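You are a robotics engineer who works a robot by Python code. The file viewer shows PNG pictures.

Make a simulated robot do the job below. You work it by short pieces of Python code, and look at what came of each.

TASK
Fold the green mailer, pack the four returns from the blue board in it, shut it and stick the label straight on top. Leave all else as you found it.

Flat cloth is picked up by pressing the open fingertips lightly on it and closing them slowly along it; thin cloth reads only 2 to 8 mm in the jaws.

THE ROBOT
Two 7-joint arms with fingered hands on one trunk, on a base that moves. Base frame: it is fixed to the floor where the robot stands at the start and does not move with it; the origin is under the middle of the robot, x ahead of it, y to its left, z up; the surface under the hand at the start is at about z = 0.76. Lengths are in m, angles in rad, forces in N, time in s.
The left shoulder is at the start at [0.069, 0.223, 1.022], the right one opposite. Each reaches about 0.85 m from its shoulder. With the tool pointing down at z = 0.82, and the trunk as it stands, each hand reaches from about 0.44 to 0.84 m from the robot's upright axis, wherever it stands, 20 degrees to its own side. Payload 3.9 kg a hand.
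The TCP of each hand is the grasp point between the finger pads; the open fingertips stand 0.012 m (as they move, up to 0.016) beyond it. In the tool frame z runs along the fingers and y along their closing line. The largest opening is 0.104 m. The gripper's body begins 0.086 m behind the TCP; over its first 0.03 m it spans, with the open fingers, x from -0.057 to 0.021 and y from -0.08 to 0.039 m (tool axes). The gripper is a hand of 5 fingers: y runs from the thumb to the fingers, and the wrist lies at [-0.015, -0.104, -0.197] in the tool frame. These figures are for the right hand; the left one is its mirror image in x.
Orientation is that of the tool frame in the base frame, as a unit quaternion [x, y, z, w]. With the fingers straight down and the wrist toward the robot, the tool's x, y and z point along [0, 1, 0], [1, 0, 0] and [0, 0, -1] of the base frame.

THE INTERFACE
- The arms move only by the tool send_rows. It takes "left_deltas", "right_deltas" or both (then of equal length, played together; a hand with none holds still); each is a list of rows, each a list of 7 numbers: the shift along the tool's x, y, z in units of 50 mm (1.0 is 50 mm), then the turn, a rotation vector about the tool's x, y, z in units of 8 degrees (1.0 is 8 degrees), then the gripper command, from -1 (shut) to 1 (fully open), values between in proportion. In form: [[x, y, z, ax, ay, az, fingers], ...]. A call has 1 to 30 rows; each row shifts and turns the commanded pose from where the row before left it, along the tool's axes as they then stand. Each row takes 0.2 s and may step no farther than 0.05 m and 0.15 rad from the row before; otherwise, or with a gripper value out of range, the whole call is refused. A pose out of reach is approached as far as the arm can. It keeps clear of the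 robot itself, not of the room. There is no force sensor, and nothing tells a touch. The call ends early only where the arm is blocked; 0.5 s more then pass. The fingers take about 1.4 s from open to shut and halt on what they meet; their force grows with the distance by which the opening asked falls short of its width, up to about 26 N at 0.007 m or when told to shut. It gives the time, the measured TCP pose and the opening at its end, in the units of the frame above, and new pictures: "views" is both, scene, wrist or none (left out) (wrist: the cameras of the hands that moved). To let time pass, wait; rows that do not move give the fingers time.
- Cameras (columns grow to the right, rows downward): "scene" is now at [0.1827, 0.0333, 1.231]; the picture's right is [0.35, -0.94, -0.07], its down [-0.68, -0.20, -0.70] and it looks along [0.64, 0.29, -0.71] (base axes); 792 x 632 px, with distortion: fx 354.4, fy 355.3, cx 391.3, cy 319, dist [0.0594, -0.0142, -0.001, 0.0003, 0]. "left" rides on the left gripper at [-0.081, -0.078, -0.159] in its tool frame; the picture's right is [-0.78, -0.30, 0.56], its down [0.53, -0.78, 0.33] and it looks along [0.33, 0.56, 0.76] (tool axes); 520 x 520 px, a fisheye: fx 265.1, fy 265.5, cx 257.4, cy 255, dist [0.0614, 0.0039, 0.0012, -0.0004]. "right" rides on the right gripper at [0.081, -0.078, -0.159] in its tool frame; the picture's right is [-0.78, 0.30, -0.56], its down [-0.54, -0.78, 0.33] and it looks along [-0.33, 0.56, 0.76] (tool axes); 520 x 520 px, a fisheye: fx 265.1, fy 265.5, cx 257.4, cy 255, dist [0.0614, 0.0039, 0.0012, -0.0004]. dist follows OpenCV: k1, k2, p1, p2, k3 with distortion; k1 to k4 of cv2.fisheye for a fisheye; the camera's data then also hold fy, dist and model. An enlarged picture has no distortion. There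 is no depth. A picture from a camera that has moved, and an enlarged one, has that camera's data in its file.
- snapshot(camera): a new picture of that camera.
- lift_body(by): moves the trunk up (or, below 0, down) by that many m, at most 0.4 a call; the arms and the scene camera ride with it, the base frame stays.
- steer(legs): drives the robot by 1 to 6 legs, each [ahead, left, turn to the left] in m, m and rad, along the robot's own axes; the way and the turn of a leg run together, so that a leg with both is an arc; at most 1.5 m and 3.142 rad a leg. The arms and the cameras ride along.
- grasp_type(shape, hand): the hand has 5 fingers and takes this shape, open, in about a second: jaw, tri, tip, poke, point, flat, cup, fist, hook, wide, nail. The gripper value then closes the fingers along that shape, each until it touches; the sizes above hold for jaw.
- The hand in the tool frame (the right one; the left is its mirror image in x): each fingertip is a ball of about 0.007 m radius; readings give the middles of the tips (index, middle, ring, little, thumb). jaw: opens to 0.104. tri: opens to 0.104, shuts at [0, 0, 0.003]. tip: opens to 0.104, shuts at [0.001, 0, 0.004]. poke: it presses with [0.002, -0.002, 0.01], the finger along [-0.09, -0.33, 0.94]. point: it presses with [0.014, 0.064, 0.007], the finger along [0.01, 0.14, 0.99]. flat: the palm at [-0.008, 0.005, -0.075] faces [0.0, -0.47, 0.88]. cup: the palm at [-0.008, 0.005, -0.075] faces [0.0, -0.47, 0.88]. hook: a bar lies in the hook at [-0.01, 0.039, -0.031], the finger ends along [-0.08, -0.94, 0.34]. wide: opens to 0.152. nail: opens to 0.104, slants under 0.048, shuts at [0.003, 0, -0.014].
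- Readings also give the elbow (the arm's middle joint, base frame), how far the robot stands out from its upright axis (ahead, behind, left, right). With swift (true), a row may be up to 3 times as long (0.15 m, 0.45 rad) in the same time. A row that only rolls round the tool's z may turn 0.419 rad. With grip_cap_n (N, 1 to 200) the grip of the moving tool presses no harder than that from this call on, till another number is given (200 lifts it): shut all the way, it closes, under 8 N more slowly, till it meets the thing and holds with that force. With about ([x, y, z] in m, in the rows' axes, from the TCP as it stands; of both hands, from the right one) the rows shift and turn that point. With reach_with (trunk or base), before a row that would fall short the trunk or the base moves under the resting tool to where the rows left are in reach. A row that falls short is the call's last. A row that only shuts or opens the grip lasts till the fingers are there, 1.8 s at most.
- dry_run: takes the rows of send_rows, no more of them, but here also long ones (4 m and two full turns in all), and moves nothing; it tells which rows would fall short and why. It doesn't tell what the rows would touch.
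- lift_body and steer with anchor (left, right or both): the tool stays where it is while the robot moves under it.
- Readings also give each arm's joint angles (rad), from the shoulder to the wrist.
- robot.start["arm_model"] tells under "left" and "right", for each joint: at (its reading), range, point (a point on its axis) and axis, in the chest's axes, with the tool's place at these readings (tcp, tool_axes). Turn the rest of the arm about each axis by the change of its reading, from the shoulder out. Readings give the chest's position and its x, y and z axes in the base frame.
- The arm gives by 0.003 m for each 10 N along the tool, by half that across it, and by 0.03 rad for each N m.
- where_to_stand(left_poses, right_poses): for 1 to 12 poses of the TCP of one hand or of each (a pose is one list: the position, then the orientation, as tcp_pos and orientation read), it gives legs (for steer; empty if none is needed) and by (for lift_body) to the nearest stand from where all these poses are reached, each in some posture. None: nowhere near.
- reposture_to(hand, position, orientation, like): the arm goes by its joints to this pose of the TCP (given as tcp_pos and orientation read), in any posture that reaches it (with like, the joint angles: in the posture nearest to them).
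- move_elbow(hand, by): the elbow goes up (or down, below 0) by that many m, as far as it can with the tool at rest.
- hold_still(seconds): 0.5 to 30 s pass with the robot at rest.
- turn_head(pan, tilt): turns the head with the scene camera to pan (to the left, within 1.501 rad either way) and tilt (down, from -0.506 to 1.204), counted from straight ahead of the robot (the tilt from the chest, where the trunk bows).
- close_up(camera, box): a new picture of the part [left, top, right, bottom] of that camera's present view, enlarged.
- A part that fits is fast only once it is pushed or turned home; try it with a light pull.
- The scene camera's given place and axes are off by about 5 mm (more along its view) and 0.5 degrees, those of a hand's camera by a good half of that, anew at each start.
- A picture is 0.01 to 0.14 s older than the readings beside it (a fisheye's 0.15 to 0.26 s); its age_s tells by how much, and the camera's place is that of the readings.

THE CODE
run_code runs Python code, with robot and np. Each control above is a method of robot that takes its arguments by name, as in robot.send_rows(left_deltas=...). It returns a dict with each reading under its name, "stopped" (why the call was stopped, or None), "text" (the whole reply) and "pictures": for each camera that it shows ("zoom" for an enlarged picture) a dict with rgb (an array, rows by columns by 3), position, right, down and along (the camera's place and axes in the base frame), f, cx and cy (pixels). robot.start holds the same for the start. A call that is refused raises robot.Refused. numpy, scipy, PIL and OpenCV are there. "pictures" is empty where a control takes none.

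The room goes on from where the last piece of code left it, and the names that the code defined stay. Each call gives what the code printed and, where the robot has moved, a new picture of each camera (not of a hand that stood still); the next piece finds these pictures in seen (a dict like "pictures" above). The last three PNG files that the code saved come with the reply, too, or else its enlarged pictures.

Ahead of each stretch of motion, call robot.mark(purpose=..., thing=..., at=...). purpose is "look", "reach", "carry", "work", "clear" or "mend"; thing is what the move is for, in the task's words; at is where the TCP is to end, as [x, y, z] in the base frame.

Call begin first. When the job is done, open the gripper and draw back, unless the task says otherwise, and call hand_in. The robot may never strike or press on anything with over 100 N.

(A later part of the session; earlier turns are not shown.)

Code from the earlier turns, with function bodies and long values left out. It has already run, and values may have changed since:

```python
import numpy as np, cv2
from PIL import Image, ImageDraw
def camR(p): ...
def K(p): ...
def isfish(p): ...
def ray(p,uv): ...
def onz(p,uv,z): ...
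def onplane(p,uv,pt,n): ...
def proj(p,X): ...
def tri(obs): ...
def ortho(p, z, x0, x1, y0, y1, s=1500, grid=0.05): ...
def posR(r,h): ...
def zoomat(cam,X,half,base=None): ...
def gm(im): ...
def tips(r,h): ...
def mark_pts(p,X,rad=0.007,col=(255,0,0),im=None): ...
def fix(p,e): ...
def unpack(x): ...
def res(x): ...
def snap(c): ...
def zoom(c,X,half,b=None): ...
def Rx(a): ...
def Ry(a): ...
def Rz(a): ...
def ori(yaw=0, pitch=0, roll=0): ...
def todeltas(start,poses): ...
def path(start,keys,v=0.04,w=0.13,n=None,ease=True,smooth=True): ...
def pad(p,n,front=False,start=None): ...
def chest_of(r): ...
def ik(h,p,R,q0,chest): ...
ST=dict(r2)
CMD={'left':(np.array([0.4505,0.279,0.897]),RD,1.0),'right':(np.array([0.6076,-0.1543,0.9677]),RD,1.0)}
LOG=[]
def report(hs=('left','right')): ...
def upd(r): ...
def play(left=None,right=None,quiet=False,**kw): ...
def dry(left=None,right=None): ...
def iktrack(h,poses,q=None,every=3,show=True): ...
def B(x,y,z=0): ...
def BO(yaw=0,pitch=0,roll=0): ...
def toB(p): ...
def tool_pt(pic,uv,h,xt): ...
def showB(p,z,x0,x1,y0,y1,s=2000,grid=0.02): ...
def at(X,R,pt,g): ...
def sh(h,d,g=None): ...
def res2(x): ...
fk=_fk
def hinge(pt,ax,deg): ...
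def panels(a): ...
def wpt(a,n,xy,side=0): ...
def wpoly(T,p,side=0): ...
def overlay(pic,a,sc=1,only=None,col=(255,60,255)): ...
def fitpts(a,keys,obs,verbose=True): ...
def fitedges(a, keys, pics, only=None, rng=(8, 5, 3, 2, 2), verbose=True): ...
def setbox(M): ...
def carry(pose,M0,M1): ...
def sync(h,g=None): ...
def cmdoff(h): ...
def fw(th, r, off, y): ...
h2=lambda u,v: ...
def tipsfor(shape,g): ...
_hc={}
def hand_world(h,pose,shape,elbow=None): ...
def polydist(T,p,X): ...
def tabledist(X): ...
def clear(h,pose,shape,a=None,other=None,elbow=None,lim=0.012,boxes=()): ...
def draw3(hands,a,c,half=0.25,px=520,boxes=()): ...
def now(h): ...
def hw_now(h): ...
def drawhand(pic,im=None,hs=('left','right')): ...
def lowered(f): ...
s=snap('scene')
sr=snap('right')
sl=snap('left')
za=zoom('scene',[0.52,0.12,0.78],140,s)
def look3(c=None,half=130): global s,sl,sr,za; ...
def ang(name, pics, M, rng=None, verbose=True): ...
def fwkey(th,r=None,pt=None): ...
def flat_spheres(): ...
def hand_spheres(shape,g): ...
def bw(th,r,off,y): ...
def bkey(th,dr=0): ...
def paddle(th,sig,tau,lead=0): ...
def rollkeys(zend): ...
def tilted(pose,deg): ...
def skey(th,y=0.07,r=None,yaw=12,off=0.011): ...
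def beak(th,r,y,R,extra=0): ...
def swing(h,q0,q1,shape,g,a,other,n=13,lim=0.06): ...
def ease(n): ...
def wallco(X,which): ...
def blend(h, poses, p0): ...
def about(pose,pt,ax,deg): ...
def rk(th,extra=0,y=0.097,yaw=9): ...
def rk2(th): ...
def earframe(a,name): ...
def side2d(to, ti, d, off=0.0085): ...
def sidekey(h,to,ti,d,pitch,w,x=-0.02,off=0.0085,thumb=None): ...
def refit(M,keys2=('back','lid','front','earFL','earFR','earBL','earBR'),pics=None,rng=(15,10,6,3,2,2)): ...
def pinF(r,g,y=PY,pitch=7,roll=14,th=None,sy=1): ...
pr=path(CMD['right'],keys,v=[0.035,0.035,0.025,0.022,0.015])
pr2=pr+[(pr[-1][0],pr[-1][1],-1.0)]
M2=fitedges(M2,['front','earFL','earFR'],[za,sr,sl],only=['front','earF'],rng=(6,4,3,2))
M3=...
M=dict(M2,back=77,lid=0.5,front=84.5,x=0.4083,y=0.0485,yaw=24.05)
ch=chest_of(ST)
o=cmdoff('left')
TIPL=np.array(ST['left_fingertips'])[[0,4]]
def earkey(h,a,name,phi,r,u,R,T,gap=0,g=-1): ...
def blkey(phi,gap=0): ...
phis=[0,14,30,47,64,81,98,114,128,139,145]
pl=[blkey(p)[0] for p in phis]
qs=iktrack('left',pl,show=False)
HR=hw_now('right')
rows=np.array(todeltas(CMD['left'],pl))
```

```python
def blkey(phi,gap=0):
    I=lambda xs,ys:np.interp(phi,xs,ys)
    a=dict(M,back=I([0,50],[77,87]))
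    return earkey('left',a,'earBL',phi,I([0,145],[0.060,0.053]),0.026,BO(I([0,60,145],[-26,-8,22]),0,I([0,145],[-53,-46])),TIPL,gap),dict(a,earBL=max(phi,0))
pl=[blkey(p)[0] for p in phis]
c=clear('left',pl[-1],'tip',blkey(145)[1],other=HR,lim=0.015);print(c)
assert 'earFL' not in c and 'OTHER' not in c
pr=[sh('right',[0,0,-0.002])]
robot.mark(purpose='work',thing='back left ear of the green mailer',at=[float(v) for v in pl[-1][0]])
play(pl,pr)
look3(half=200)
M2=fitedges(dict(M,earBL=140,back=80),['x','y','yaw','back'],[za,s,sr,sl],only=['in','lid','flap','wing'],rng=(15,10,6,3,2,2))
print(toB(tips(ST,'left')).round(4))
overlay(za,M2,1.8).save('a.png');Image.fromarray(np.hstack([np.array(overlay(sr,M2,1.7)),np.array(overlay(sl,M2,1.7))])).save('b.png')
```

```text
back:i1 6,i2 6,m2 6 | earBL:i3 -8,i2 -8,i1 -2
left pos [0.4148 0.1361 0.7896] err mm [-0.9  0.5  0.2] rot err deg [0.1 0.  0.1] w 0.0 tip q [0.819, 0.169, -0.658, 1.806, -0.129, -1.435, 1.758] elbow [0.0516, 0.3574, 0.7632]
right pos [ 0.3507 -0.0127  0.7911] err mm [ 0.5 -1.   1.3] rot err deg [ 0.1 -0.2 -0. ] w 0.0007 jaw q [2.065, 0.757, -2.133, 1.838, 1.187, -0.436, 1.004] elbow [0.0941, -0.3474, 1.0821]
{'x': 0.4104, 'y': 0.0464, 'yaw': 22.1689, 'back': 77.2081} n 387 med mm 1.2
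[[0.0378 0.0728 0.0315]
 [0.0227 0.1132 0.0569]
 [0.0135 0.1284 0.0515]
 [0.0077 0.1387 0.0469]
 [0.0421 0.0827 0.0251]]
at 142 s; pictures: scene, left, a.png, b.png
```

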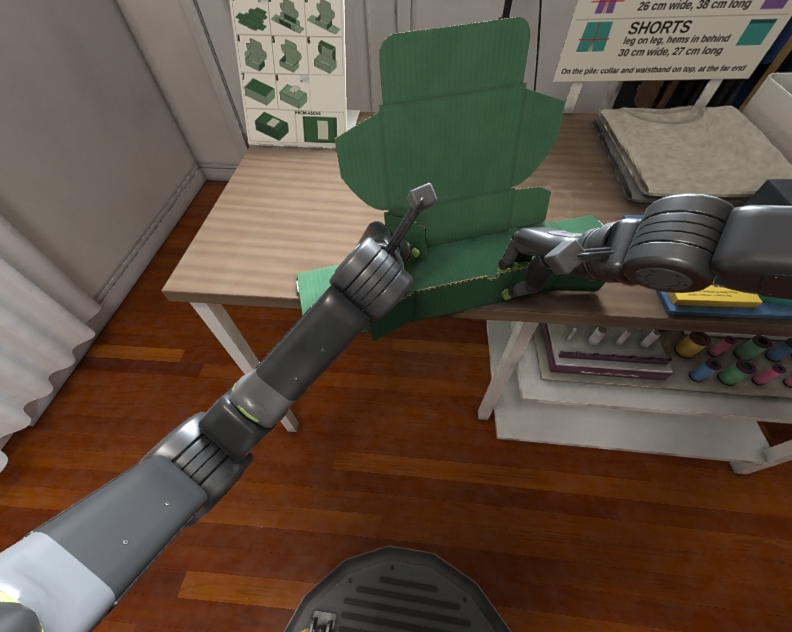

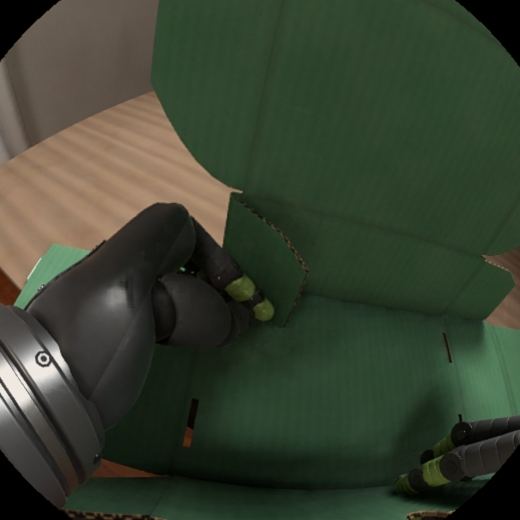

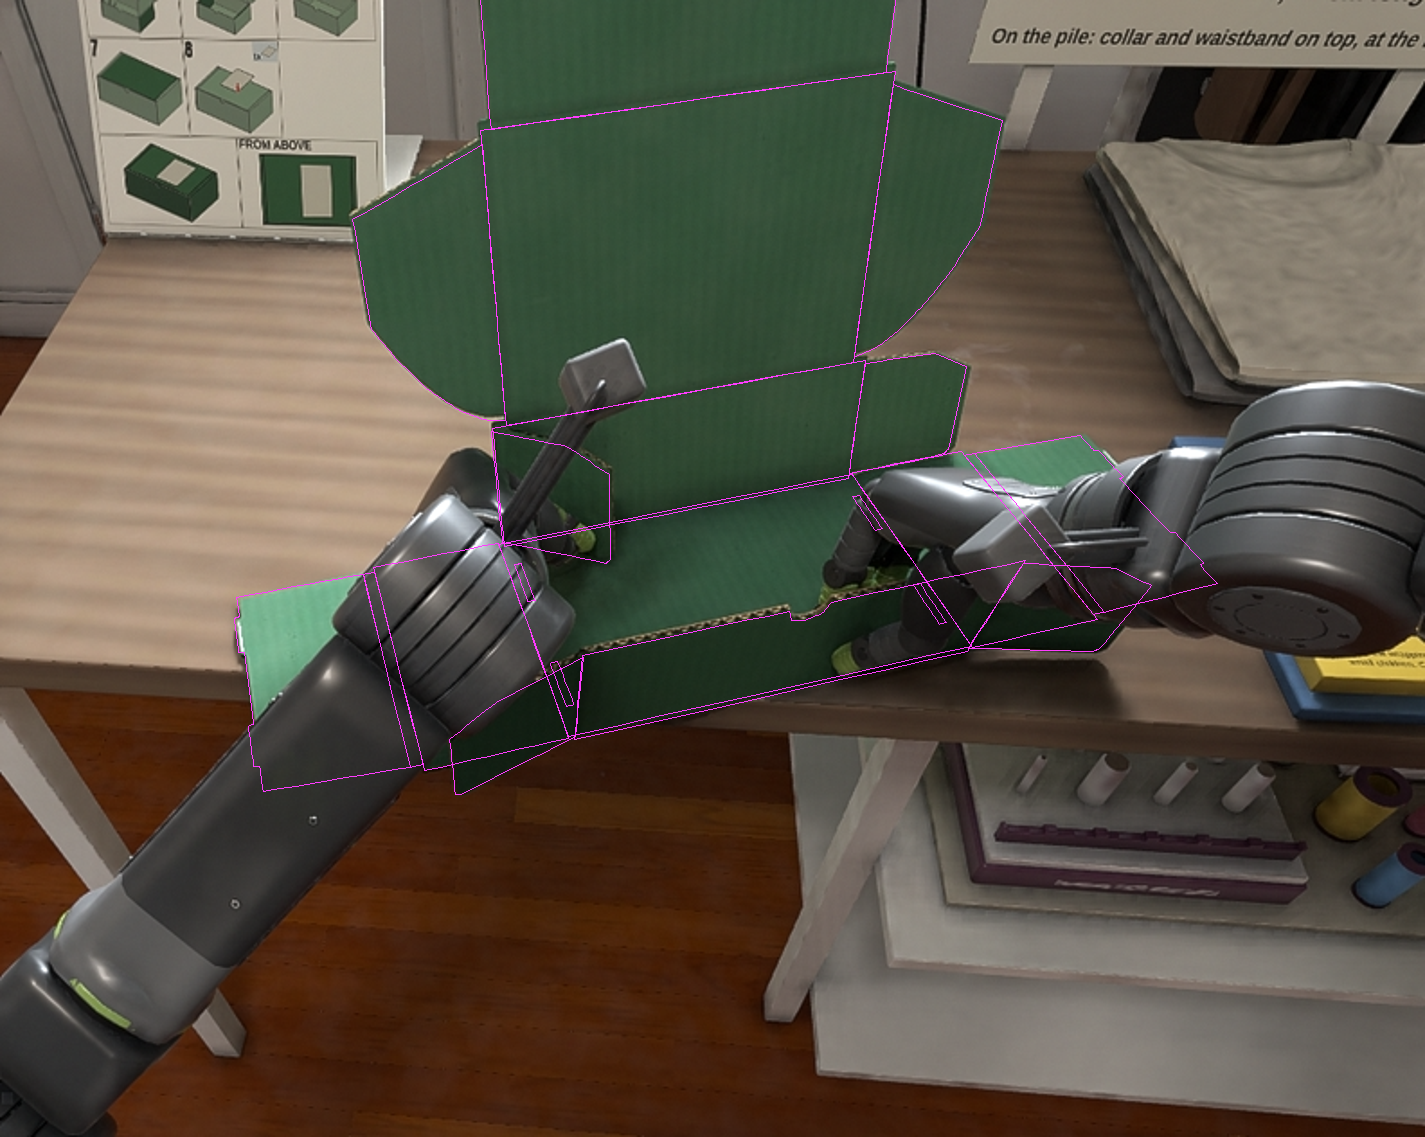

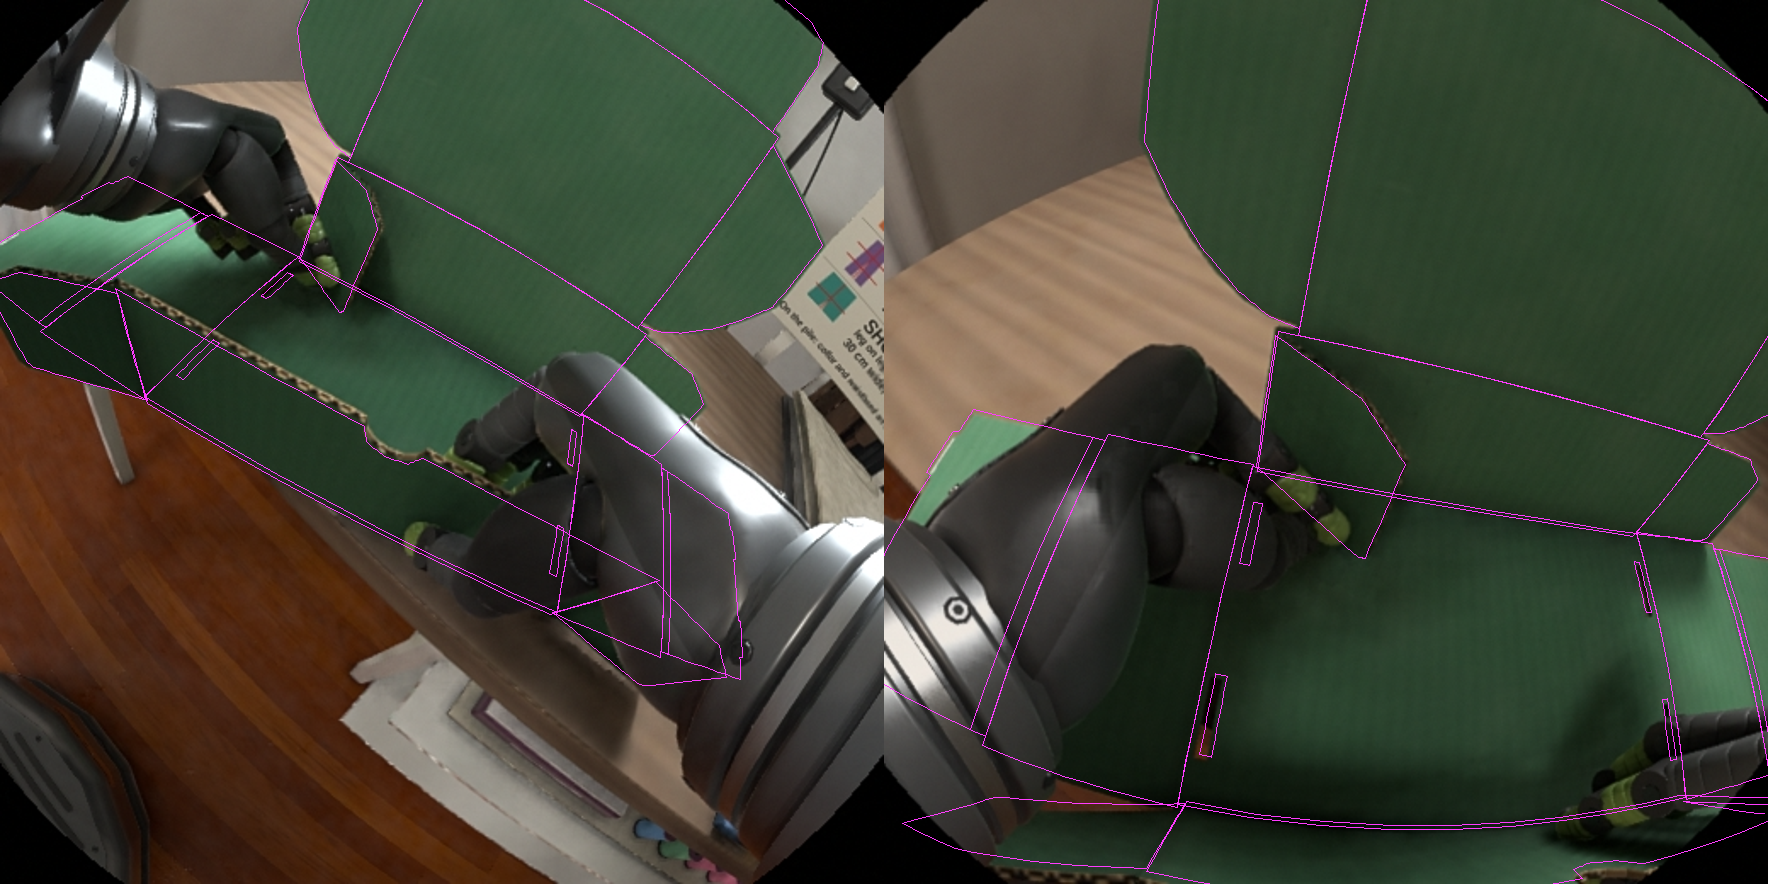

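```python
M=dict(M2,earBL=141);setbox(M);ch=chest_of(ST)
def earco(a,name,X):
    o,up,rad,n=earframe(a,name);d=np.atleast_2d(X)-o;return np.c_[d@rad,d@up,d@n]
print(earco(M,'earBL',tips(ST,'left')[[0,4]]))
for yaw,roll in((24,-46),(30,-43),(34,-40)):
    p=earkey('left',M,'earBL',157,0.053,0.018,BO(yaw,0,roll),TIPL);q,e,er=ik('left',p[0],p[1],np.array(ST['left_joint angles']),ch)
    print(toB(p[0]).round(3),toB(CMD['left'][0]).round(3),q.round(2),clear('left',p,'tip',dict(M,earBL=157),other=hw_now('right'),elbow=fk('left',q,ch)[2][3],lim=0.02))
print(clear('left',now('left'),'tip',M,other=hw_now('right'),elbow=ST['left_elbow'],lim=0.03))
```

```text
[[ 0.0599  0.0199 -0.0131]
 [ 0.0487  0.0145 -0.0154]]
[0.053 0.07  0.026] [0.039 0.081 0.029] [ 0.85  0.15 -0.65  1.72 -0.13 -1.39  1.76] table:t3 17,i3 17,l1 20 | floor:t3 14,i3 14 | back:m2 4,m1 4,i1 5 | earFL:cuff 17 | earBL:i3 -7,i2 -7,i1 -2 | outL:l1 17,l2 17,l3 19
[0.054 0.07  0.026] [0.039 0.081 0.029] [ 0.88  0.09 -0.68  1.68 -0.21 -1.51  1.81] table:t3 16,i3 16 | floor:t3 13,i3 13 | front:cuff 17 | back:i2 6,i3 6,i1 7 | earFL:cuff 18 | earBL:i3 -7,i2 -7 | outL:l1 20,l2 20
[0.054 0.07  0.025] [0.039 0.081 0.029] [ 0.92  0.05 -0.69  1.63 -0.25 -1.6   1.82] table:t3 16,i3 16 | floor:t3 13,i3 13 | front:cuff 19 | back:i2 6,i3 6,i1 8 | earBL:i3 -7,i2 -6
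table:t3 20,i3 21,l2 24 | floor:t3 17,i3 18 | front:cuff 29 | back:m2 20,m1 20,i1 20 | earFL:cuff 17,palm 23 | earBL:i3 -1,i2 2,t3 4 | outL:l2 21,l1 21,l3 23
at 142 s; pictures: none, as the robot has not moved
```

```python
p=earkey('left',M,'earBL',156,0.055,0.018,BO(27,0,-45),TIPL)
robot.mark(purpose='work',thing='back left ear of the green mailer',at=[float(v) for v in p[0]])
play(path(CMD['left'],[p],n=3),None)
look3(half=200)
M2=fitedges(dict(M,earBL=155),['x','y','yaw','back'],[za,s,sr,sl],only=['in','lid','flap','wing'],rng=(15,10,6,3,2,2))
Image.fromarray(np.hstack([np.array(overlay(sr,M2,1.7)),np.array(overlay(sl,M2,1.7))])).save('b.png')
```

```text
left pos [0.4322 0.1303 0.7864] err mm [-0.1  0.7  0.3] rot err deg [ 0.  -0.   0.1] w 0.0 tip q [0.913, 0.178, -0.75, 1.712, -0.119, -1.459, 1.874] elbow [0.0729, 0.359, 0.7835]
{'x': 0.4106, 'y': 0.0465, 'yaw': 22.1405, 'back': 74.1381} n 376 med mm 1.14
at 145 s; pictures: scene, left, b.png
```

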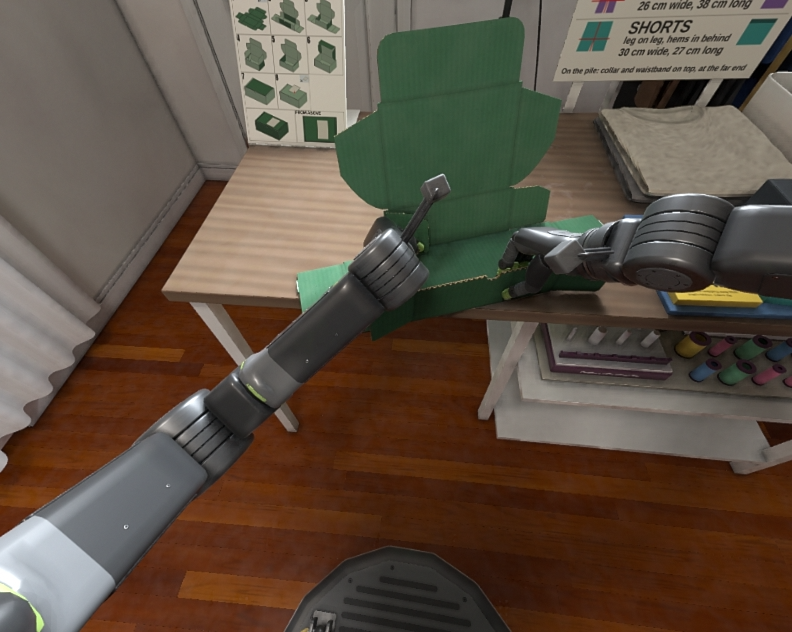

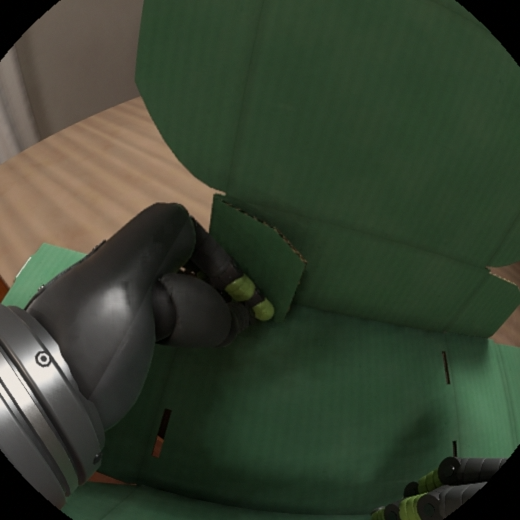

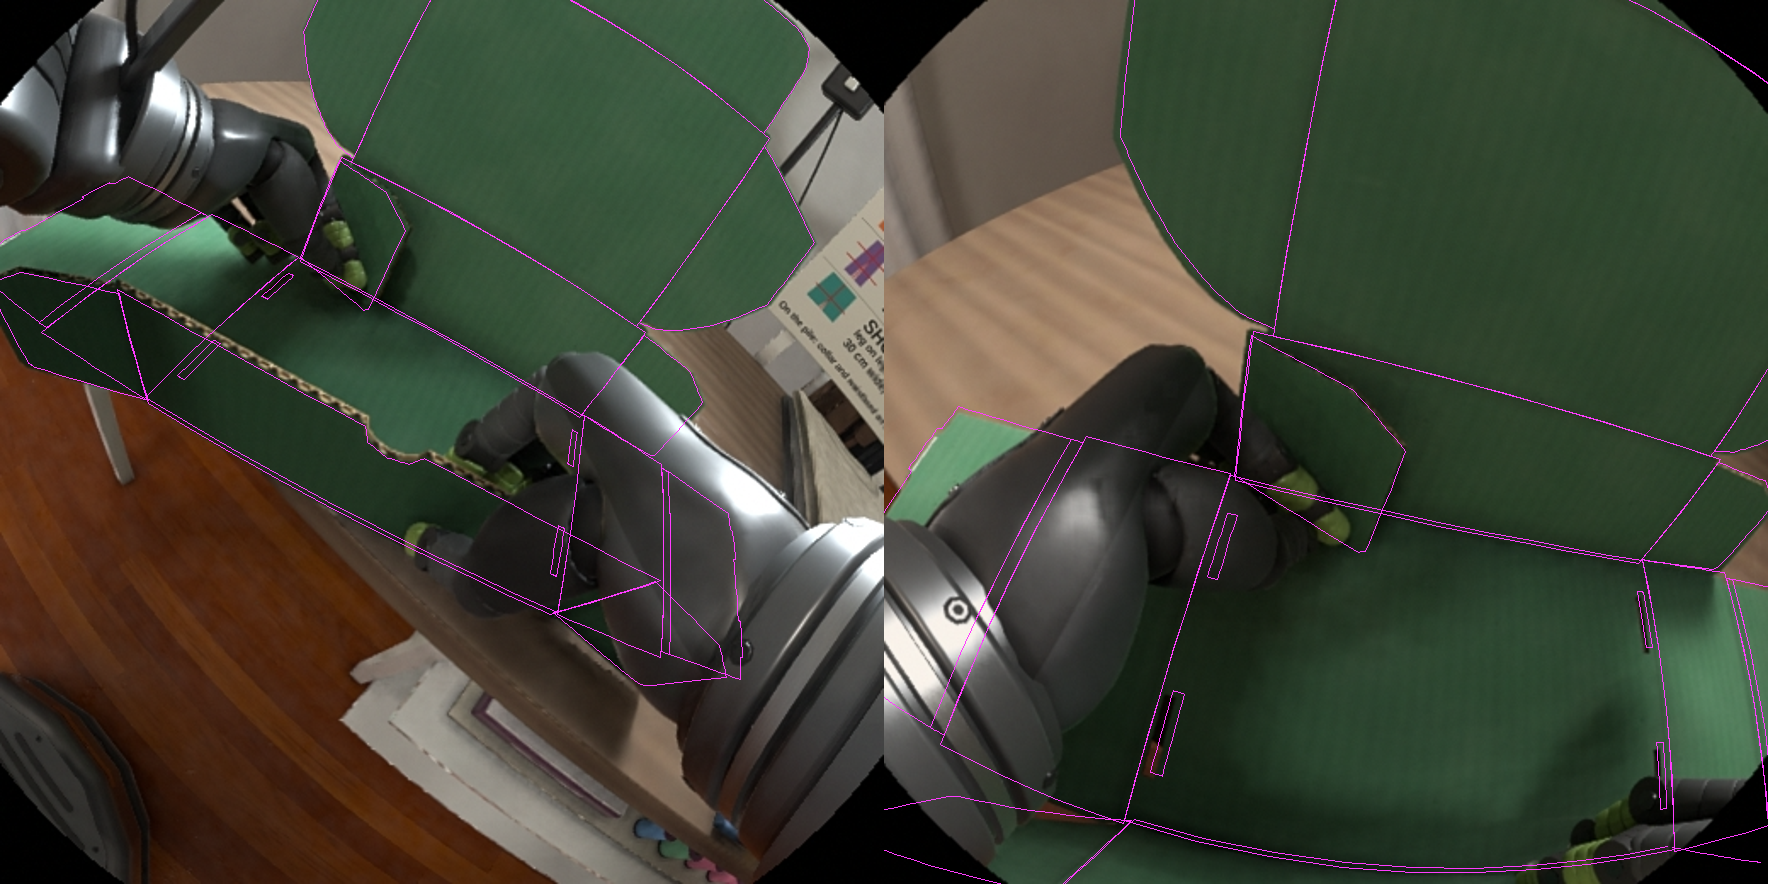

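```python
M=dict(M2,earBL=156);setbox(M);ch=chest_of(ST)
TIPX=np.array(ST['left_fingertips'])*[-1,1,1];print(TIPX)
_tf=globals().get('_tf',tipsfor)
def tipsfor(shape,g):
    return (TIPX,32) if shape=='tipx' else _tf(shape,g)
_hc.clear();TIPL=np.array(ST['left_fingertips'])[[0,4]]
Ma=dict(M,back=77,earBL=90)
rel=[earkey('left',dict(M,back=b),'earBL',phi,r,u,BO(yaw,0,roll),TIPL) for phi,b,r,u,yaw,roll in[(138,76,0.056,0.019,22,-46),(115,78,0.057,0.02,16,-48),(90,78,0.058,0.021,14,-50),(68,78,0.060,0.023,14,-52)]]
def flkey(phi,gap=0):
    I=lambda xs,ys:np.interp(phi,xs,ys)
    a=dict(Ma,front=I([-15,40],[84.5,88]))
    return earkey('left',a,'earFL',phi,I([-15,155],[0.060,0.054]),I([0,155],[0.028,0.022]),BO(I([-15,40,100,160],[24,14,2,-14]),0,I([-15,40,100,160],[-54,-50,-33,-22])),TIPL,gap),dict(a,earFL=max(phi,-16))
via=[(B(-0.025,0.205,0.04),BO(17,0,-54),-1),(B(-0.10,0.218,0.04),BO(22,0,-55),-1),(B(-0.128,0.185,0.032),BO(24,0,-54),-1),flkey(-24)[0]]
pa=path(CMD['left'],rel+via,v=[0.022]*4+[0.04,0.04,0.03,0.015])
HR=hw_now('right');qs=iktrack('left',pa,show=False)
for p,q in zip(pa,qs): print(toB(p[0]).round(3),q.round(2),clear('left',p,'tipx',Ma,other=HR,elbow=fk('left',q,ch)[2][3],lim=0.012))
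phis=[-12,3,20,38,56,74,92,110,126,140,151,157]
pb=[flkey(p)[0] for p in phis];qs=iktrack('left',pb,q=qs[-1],show=False)
for ph,p,q in zip(phis,pb,qs): print(ph,toB(p[0]).round(3),q.round(2),clear('left',p,'tipx',flkey(ph)[1],other=HR,elbow=fk('left',q,ch)[2][3],lim=0.012))
```

```text
[[ 0.0026 -0.0049  0.0001]
 [-0.0085 -0.004  -0.048 ]
 [-0.0245 -0.0068 -0.0568]
 [-0.036  -0.0083 -0.0621]
 [-0.0066  0.0024 -0.0003]]
[0.044 0.075 0.031] [ 0.89  0.22 -0.74  1.77 -0.07 -1.43  1.84] earBL:i1 -10,m2 -10,m1 -10
[0.031 0.091 0.034] [ 0.85  0.31 -0.71  1.87  0.02 -1.37  1.79] earBL:i2 -9,i1 -9,t2 -6
[0.025 0.11  0.035] [ 0.8   0.39 -0.68  1.94  0.1  -1.3   1.76] earBL:t3 -8,i3 -8,i2 -5
[0.027 0.131 0.036] [ 0.76  0.46 -0.64  1.98  0.15 -1.24  1.75] earBL:i3 5
[0.033 0.15  0.036] [ 0.72  0.51 -0.6   2.    0.18 -1.18  1.76] 
[0.014 0.178 0.038] [ 0.63  0.58 -0.56  2.12  0.16 -1.2   1.8 ] 
[-0.023  0.204  0.04 ] [ 0.51  0.63 -0.52  2.28  0.11 -1.24  1.86] 
[-0.063  0.216  0.04 ] [ 0.41  0.62 -0.54  2.42 -0.02 -1.33  1.92] 
[-0.098  0.219  0.04 ] [ 0.32  0.57 -0.6   2.48 -0.2  -1.36  1.96] 
[-0.119  0.199  0.036] [ 0.33  0.43 -0.73  2.48 -0.4  -1.5   1.94] 
[-0.129  0.181  0.031] [ 0.35  0.38 -0.77  2.48 -0.4  -1.54  1.91] 
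[-0.121  0.169  0.028] [ 0.38  0.36 -0.78  2.44 -0.4  -1.54  1.92] earFL:i2 4,i3 8,i1 8
[-0.113  0.164  0.028] [ 0.4   0.35 -0.76  2.41 -0.38 -1.52  1.91] earFL:i2 -5,i3 0
-12 [-0.101  0.171  0.029] [ 0.41  0.38 -0.72  2.4  -0.32 -1.5   1.91] earFL:i3 -8,i2 -8
3 [-0.084  0.174  0.03 ] [ 0.45  0.43 -0.66  2.38 -0.19 -1.46  1.87] earFL:i3 -8,i2 -8
20 [-0.065  0.173  0.031] [ 0.49  0.47 -0.62  2.33 -0.07 -1.41  1.83] earFL:i3 -6,i2 -6,t3 -1
38 [-0.047  0.165  0.031] [ 0.55  0.49 -0.6   2.27  0.04 -1.36  1.77] earFL:i3 -4,i2 -4,t3 -0
56 [-0.034  0.154  0.03 ] [ 0.65  0.48 -0.62  2.19  0.15 -1.39  1.68] earFL:i3 -0,i2 -0,t3 3
74 [-0.024  0.14   0.03 ] [ 0.75  0.46 -0.65  2.11  0.23 -1.44  1.59] earFL:i3 -0,i2 3,t3 5
92 [-0.019  0.124  0.029] [ 0.84  0.42 -0.69  2.03  0.28 -1.49  1.51] earFL:i3 0
110 [-0.019  0.107  0.028] [ 0.91  0.38 -0.73  1.96  0.33 -1.51  1.43] earFL:i3 0 | earBL:i1 2,i2 2,m2 6
126 [-0.024  0.092  0.027] [ 0.96  0.35 -0.76  1.91  0.36 -1.51  1.36] earFL:i3 -0 | earBL:m2 -6,m1 -6
140 [-0.031  0.08   0.026] [ 1.    0.33 -0.8   1.88  0.4  -1.52  1.32] front:t1 9 | earFL:i3 0,t2 5 | earBL:r2 3,r1 3,m1 6
151 [-0.038  0.072  0.026] [ 1.03  0.32 -0.83  1.87  0.42 -1.53  1.28] front:t1 4,t2 7 | earFL:t2 -1,i3 -0,t1 3 | earBL:l1 10,l2 10,r2 10
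157 [-0.043  0.069  0.025] [ 1.04  0.31 -0.84  1.86  0.43 -1.53  1.26] front:t1 2,t2 3 | earFL:t2 -4,i3 -0,t1 1 | OTHER:cam-cam 33
at 145 s; pictures: none, as the robot has not moved
```

```python
via=[(B(-0.025,0.205,0.04),BO(10,0,-55),-1),(B(-0.10,0.218,0.038),BO(10,0,-57),-1),(B(-0.130,0.185,0.032),BO(19,0,-56),-1),flkey(-30)[0]]
pa=path(CMD['left'],rel+via,v=[0.022]*4+[0.04,0.04,0.03,0.018])
bad=[clear('left',p,'tipx',Ma,lim=0.003) for p in pa[5:]];print(bad)
t=dry(pa,None);assert 'every row is in reach' in t
robot.mark(purpose='reach',thing='front left ear of the green mailer',at=[float(v) for v in pa[-1][0]])
play(pa,None)
look3(half=200)
M2=fitedges(Ma,['x','y','yaw','back'],[za,s,sr,sl],only=['in','lid','flap','wing'],rng=(15,10,6,3,2,2))
overlay(za,M2,1.8).save('a.png')
Image.fromarray(np.hstack([np.array(overlay(sr,M2,1.7)),np.array(overlay(sl,M2,1.7))])).save('b.png')
```

```text
['', '', '', '', '', '', '', 'earFL:i2 -3,i1 -1']
every row is in reach
left fingertips at the last pose, as now bent (base frame): [[0.24, 0.146, 0.79], [0.207, 0.179, 0.809], [0.193, 0.188, 0.801], [0.185, 0.195, 0.795], [0.24, 0.156, 0.782]]
left pos [0.2304 0.1983 0.7965] err mm [-10.7  47.8   9.5] rot err deg [ -1.7  -1.6 -10.2] w 0.0 tip q [0.288, 0.621, -0.557, 2.51, -0.07, -1.251, 1.892] elbow [-0.1119, 0.4964, 0.7542]
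{'x': 0.4105, 'y': 0.0459, 'yaw': 22.1016, 'back': 73.418} n 508 med mm 1.17
at 152 s; pictures: scene, left, a.png, b.png
```

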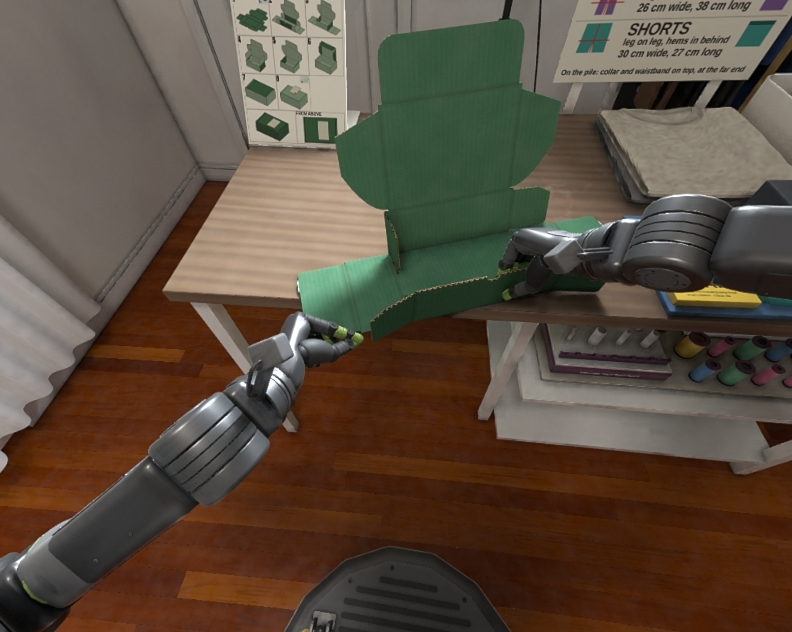

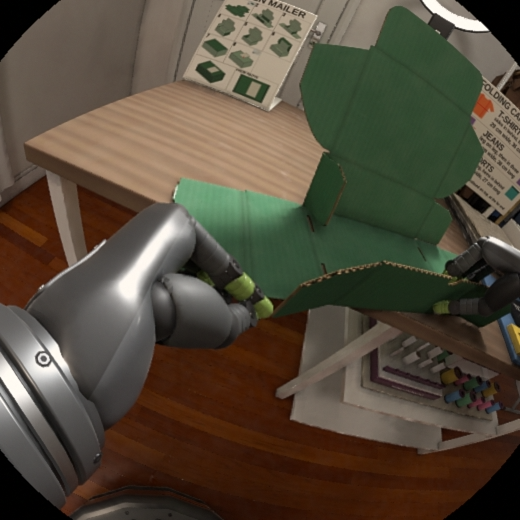

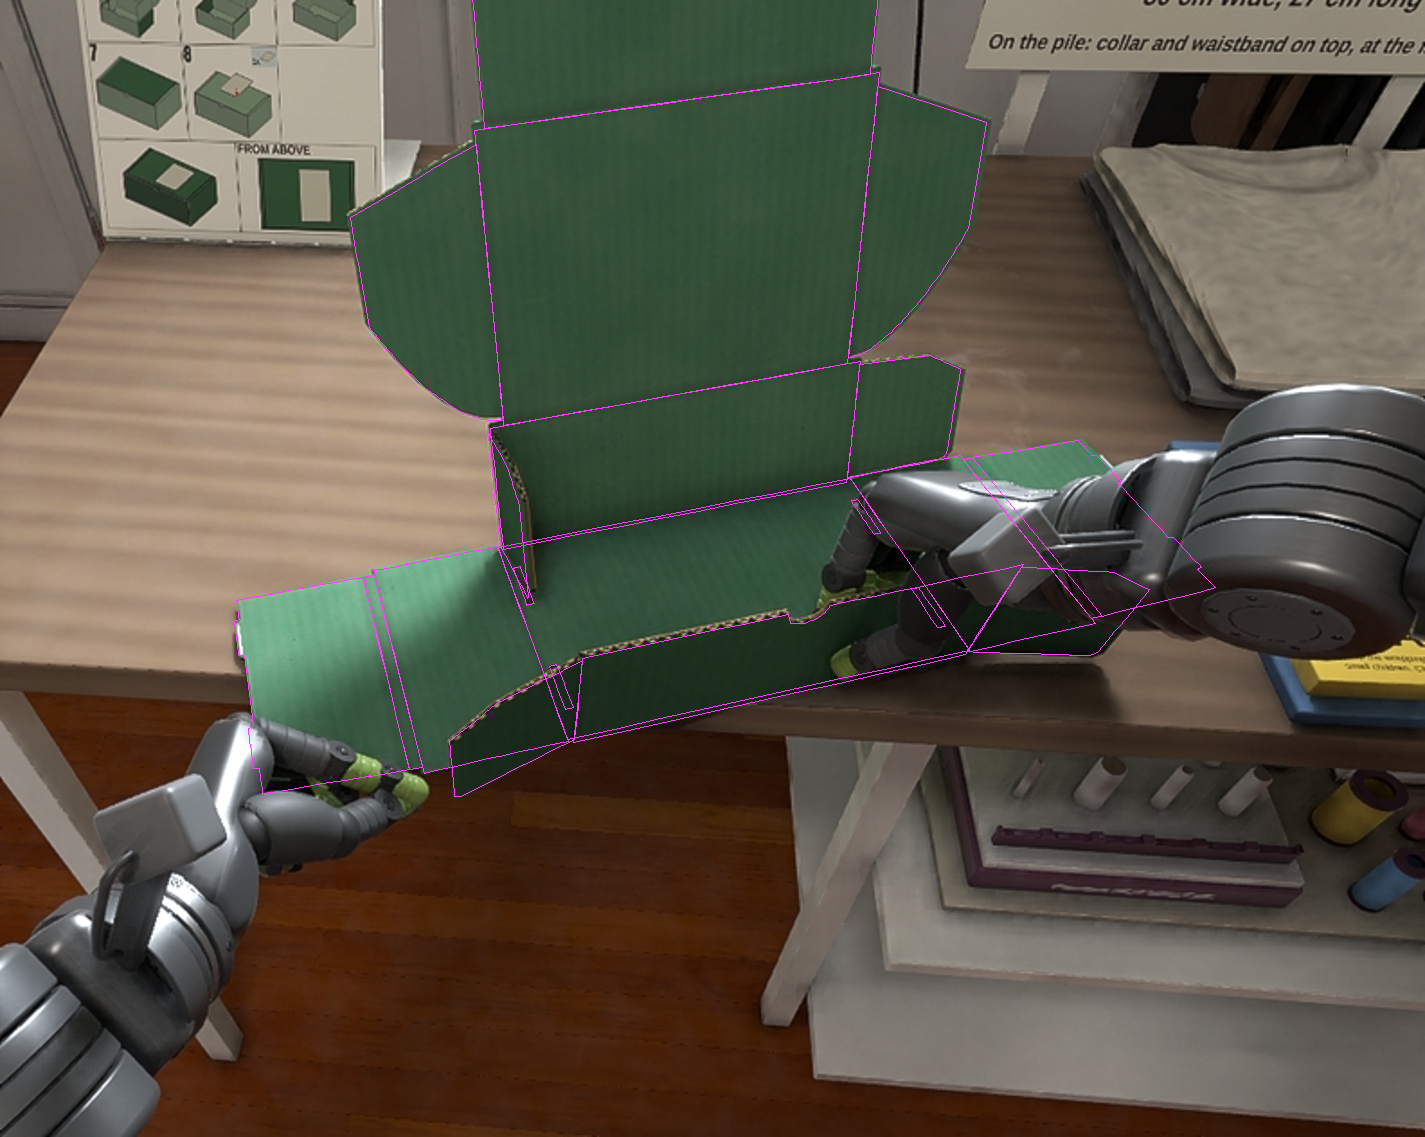

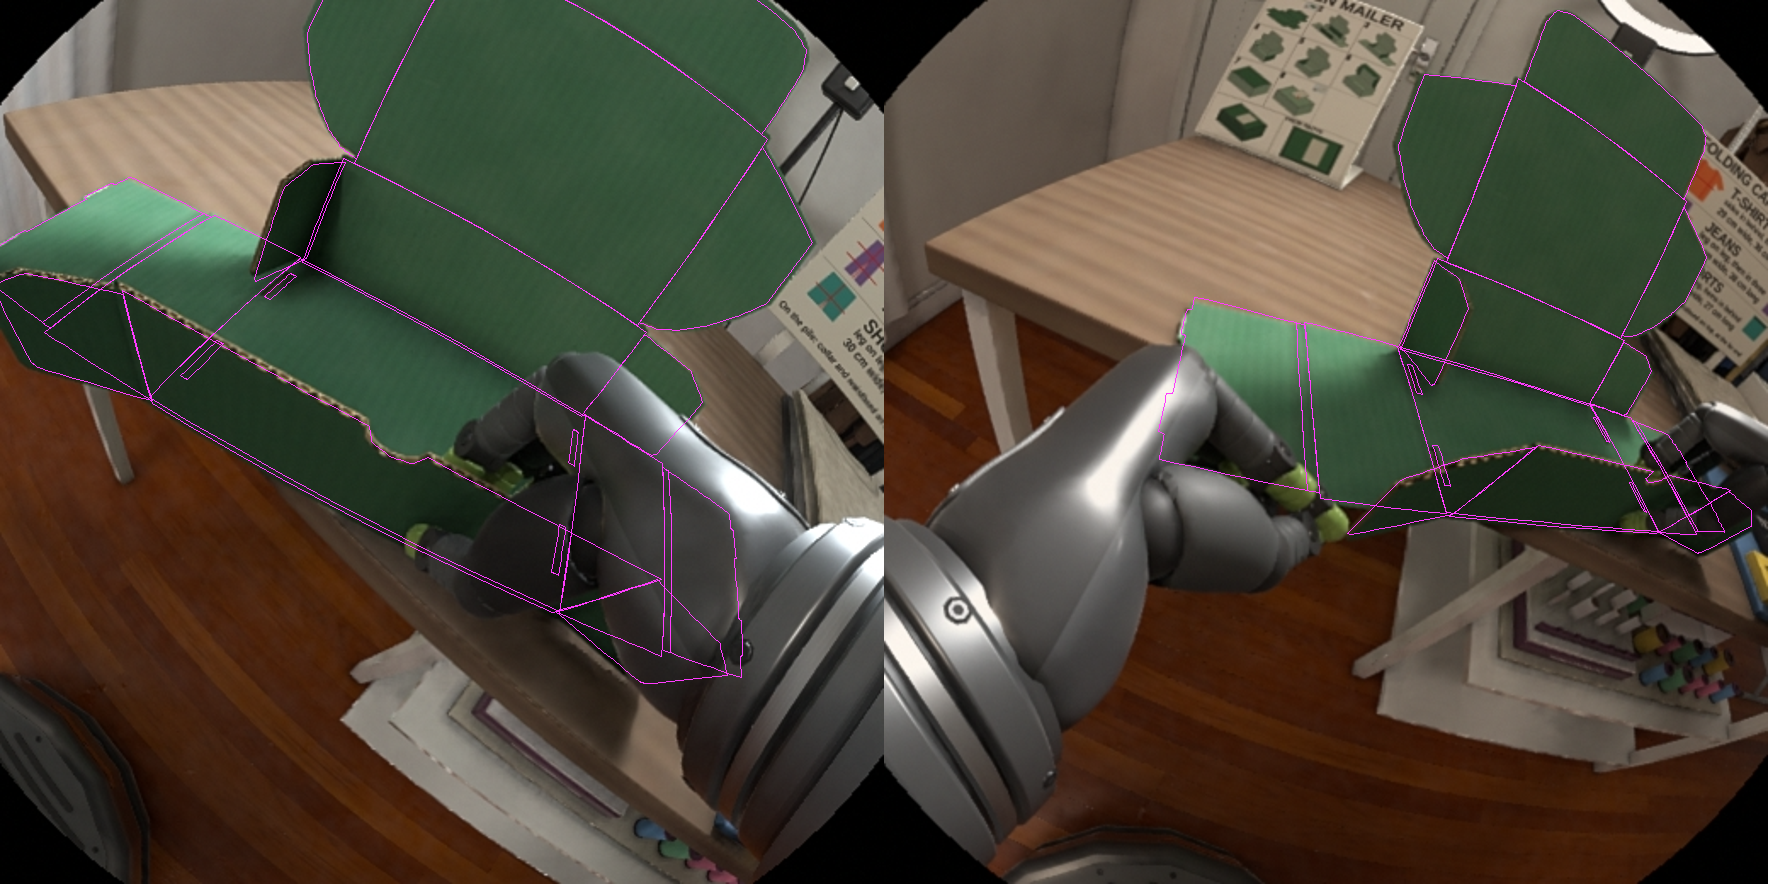

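```python
print('\n'.join(l for l in ST['text'].split('\n') if not l.startswith(('left_','right_','chest','head','stands'))))
M=dict(M2,earBL=92);setbox(M);ch=chest_of(ST)
sync('left',-1.0);o=cmdoff('left');print(o,toB(CMD['left'][0]))
print([ (np.linalg.norm(p[0]-CMD['left'][0])*1000).round(0) for p in pa])
```

```text
clock: 150.0
left hand out of reach, approached as far as the arm can: row 10 (row 10: joint 4 at its end (1 is at the shoulder); short by 0.006 m and 0.017 rad)
left joints allow a turn about the tool's z of: [5.76, 0.0]
trunk travel left (down, up): [-0.15, 0.241]
robot x, y, heading: [-0.2195, 0.0948, -0.004]
[ 0.0003 -0.0016 -0.0009] [-0.1096  0.209   0.0365]
[np.float64(204.0), np.float64(184.0), np.float64(167.0), np.float64(158.0), np.float64(155.0), np.float64(130.0), np.float64(90.0), np.float64(52.0), np.float64(18.0), np.float64(9.0), np.float64(34.0), np.float64(45.0), np.float64(50.0)]
at 154 s; pictures: scene
```

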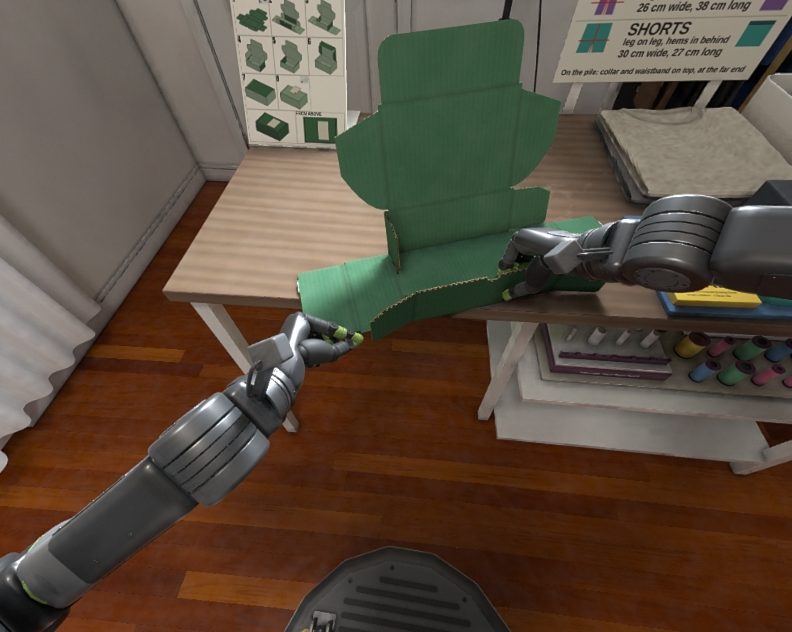

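```python
CMD['left']=(CMD['left'][0]+o,CMD['left'][1],-1)
def play(left=None,right=None,quiet=False,**kw):
    n=max(len(left or []),len(right or []));ps={h:pad(p,n) for h,p in(('left',left),('right',right)) if p}
    nb=int(np.ceil(n/30));sz=int(np.ceil(n/nb))
    for i in range(0,n,sz):
        a={h+'_deltas':todeltas(CMD[h],p[i:i+sz]) for h,p in ps.items()}
        r=upd(robot.send_rows(**a,**kw));LOG.append(r)
        known=('clock','left_','right_','left joints','right joints','trunk travel','robot x','stands','chest','head')
        extra=[l for l in r['text'].split('\n') if not l.startswith(known)]
        if extra: print(extra)
        for h,p in ps.items(): CMD[h]=p[i:i+sz][-1]
        if r.get('stopped') or any('out of reach' in l or 'short' in l for l in extra):
            report(ps.keys())
            for h in ps: sync(h);CMD[h]=(CMD[h][0]+cmdoff(h),CMD[h][1],CMD[h][2])
            raise RuntimeError('stopped or short')
    if not quiet: report(ps.keys());print('clock',ST['clock'])
    return r
Ma=dict(M)
def flkey(phi,gap=0):
    I=lambda xs,ys:np.interp(phi,xs,ys)
    a=dict(Ma,front=I([-15,40],[84.5,88]))
    return earkey('left',a,'earFL',phi,I([-15,155],[0.058,0.054]),I([-15,20,155],[0.03,0.031,0.022]),BO(I([-30,40,100,160],[16,14,2,-14]),0,I([-30,0,40,100,160],[-63,-57,-50,-33,-22])),TIPL,gap),dict(a,earFL=max(phi,-16))
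pa=path(CMD['left'],[(B(-0.121,0.185,0.028),BO(12,0,-63),-1),flkey(-34)[0]],v=0.018,ease=False)
phis=[-24,-11,4,21,39,57,75,93,110,126,139,149,155]
pb=[flkey(p)[0] for p in phis];qs=iktrack('left',pa+pb,show=False);HR=hw_now('right')
for ph,p,q in zip([-40]*len(pa)+phis,pa+pb,qs): print(ph,toB(p[0]).round(3),q.round(2),clear('left',p,'tipx',flkey(ph)[1],other=HR,elbow=fk('left',q,ch)[2][3],lim=0.012))
rows=np.array(todeltas(CMD['left'],pa+pb));print(np.linalg.norm(rows[:,3:6],axis=1).round(2))
dry(pa+pb,None);
```

```text
-40 [-0.116  0.196  0.03 ] [ 0.24  0.59 -0.58  2.47 -0.13 -1.14  1.92] 
-40 [-0.122  0.184  0.028] [ 0.21  0.56 -0.59  2.45 -0.19 -1.07  1.95] earFL:i3 8,i2 8
-40 [-0.123  0.17   0.028] [ 0.23  0.48 -0.63  2.43 -0.26 -1.12  1.94] earFL:i2 3,i3 6
-40 [-0.12   0.156  0.029] [ 0.26  0.41 -0.67  2.4  -0.32 -1.17  1.93] earFL:i1 -5,i2 -5
-24 [-0.112  0.162  0.03 ] [ 0.28  0.44 -0.64  2.4  -0.26 -1.18  1.92] earFL:i2 -8
-11 [-0.1    0.169  0.031] [ 0.33  0.46 -0.62  2.39 -0.18 -1.23  1.88] earFL:i3 -8,i2 -8
4 [-0.084  0.172  0.033] [ 0.4   0.48 -0.6   2.37 -0.09 -1.28  1.84] earFL:i2 -8,i3 -8 | inL:l1 12,l2 12
21 [-0.065  0.171  0.035] [ 0.48  0.49 -0.59  2.32 -0.01 -1.32  1.8 ] earFL:i2 -7,i3 -6,t3 -1
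39 [-0.047  0.164  0.034] [ 0.56  0.47 -0.59  2.26  0.05 -1.36  1.75] earFL:i3 -4,i2 -4,t3 -0
57 [-0.034  0.153  0.033] [ 0.66  0.46 -0.61  2.18  0.15 -1.4   1.66] earFL:i3 -0,i2 0,t3 3
75 [-0.025  0.139  0.032] [ 0.75  0.44 -0.64  2.1   0.22 -1.45  1.57] earFL:i3 0,i2 3,t3 5
93 [-0.02   0.123  0.031] [ 0.84  0.4  -0.68  2.02  0.28 -1.49  1.49] earFL:i3 -0
110 [-0.02   0.107  0.029] [ 0.91  0.37 -0.72  1.95  0.32 -1.51  1.42] earFL:i3 0 | earBL:i1 6,i2 6,m2 9
126 [-0.024  0.092  0.028] [ 0.95  0.34 -0.75  1.9   0.36 -1.52  1.35] earFL:i3 0 | earBL:m2 -4,m1 -4
139 [-0.03   0.081  0.027] [ 0.99  0.32 -0.79  1.87  0.39 -1.52  1.31] front:t1 10 | earFL:i3 0,t2 6 | earBL:r2 4,r1 4,m1 6
149 [-0.037  0.074  0.026] [ 1.02  0.31 -0.81  1.86  0.4  -1.53  1.28] front:t1 5,t2 8 | earFL:i3 -0,t2 0,t1 3 | earBL:r2 9,r1 9
155 [-0.041  0.07   0.025] [ 1.03  0.3  -0.83  1.85  0.42 -1.53  1.26] front:t1 2,t2 5 | earFL:t2 -3,i3 0,t1 2 | OTHER:cam-cam 35
[0.46 0.4  0.24 0.24 0.15 0.33 0.37 0.38 0.4  0.76 0.78 0.78 0.7  0.65 0.53 0.4  0.24]
every row is in reach
left fingertips at the last pose, as now bent (base frame): [[0.343, 0.09, 0.785], [0.337, 0.12, 0.826], [0.331, 0.138, 0.828], [0.328, 0.15, 0.829], [0.344, 0.1, 0.782]]
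at 157 s; pictures: scene
```

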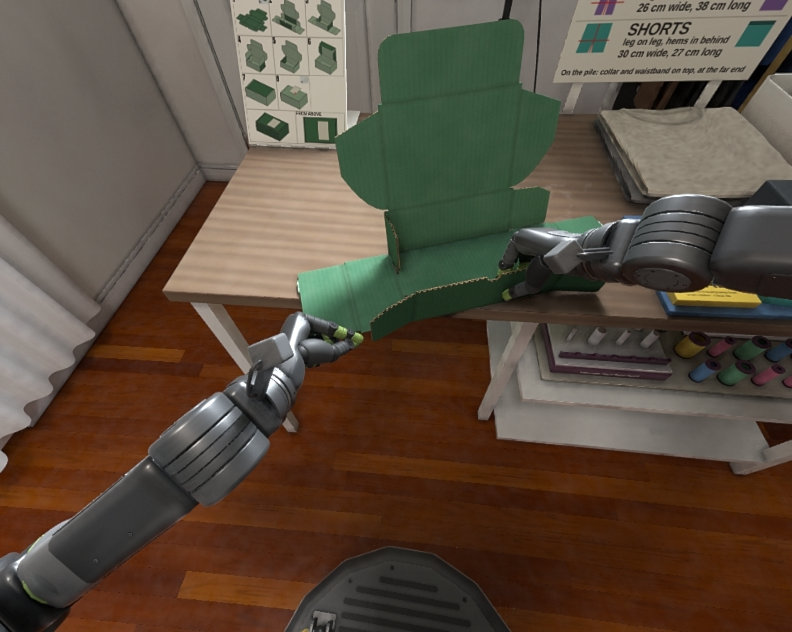

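```python
pp=pa[:2]+[(B(-0.119,0.172,0.029),pa[2][1],-1)]+pb[1:]
robot.mark(purpose='work',thing='front left ear of the green mailer',at=[float(v) for v in pp[-1][0]])
play(pp,None)
look3(half=200)
M2=fitedges(dict(Ma,earFL=152),['x','y','yaw','back'],[za,s,sr,sl],only=['in','lid','flap','wing'],rng=(15,10,6,3,2,2))
overlay(za,M2,1.8).save('a.png')
Image.fromarray(np.hstack([np.array(overlay(sr,M2,1.7)),np.array(overlay(sl,M2,1.7))])).save('b.png')
```

```text
left pos [0.3461 0.094  0.7868] err mm [-0.2 -1.2  1.4] rot err deg [ 0.  -0.1 -0.1] w 0.0 tip q [1.021, 0.295, -0.82, 1.869, 0.407, -1.548, 1.251] elbow [0.0899, 0.3934, 0.8151]
clock 160.8
{'x': 0.413, 'y': 0.0443, 'yaw': 19.7543, 'back': 74.277} n 369 med mm 0.96
at 163 s; pictures: scene, left, a.png, b.png
```

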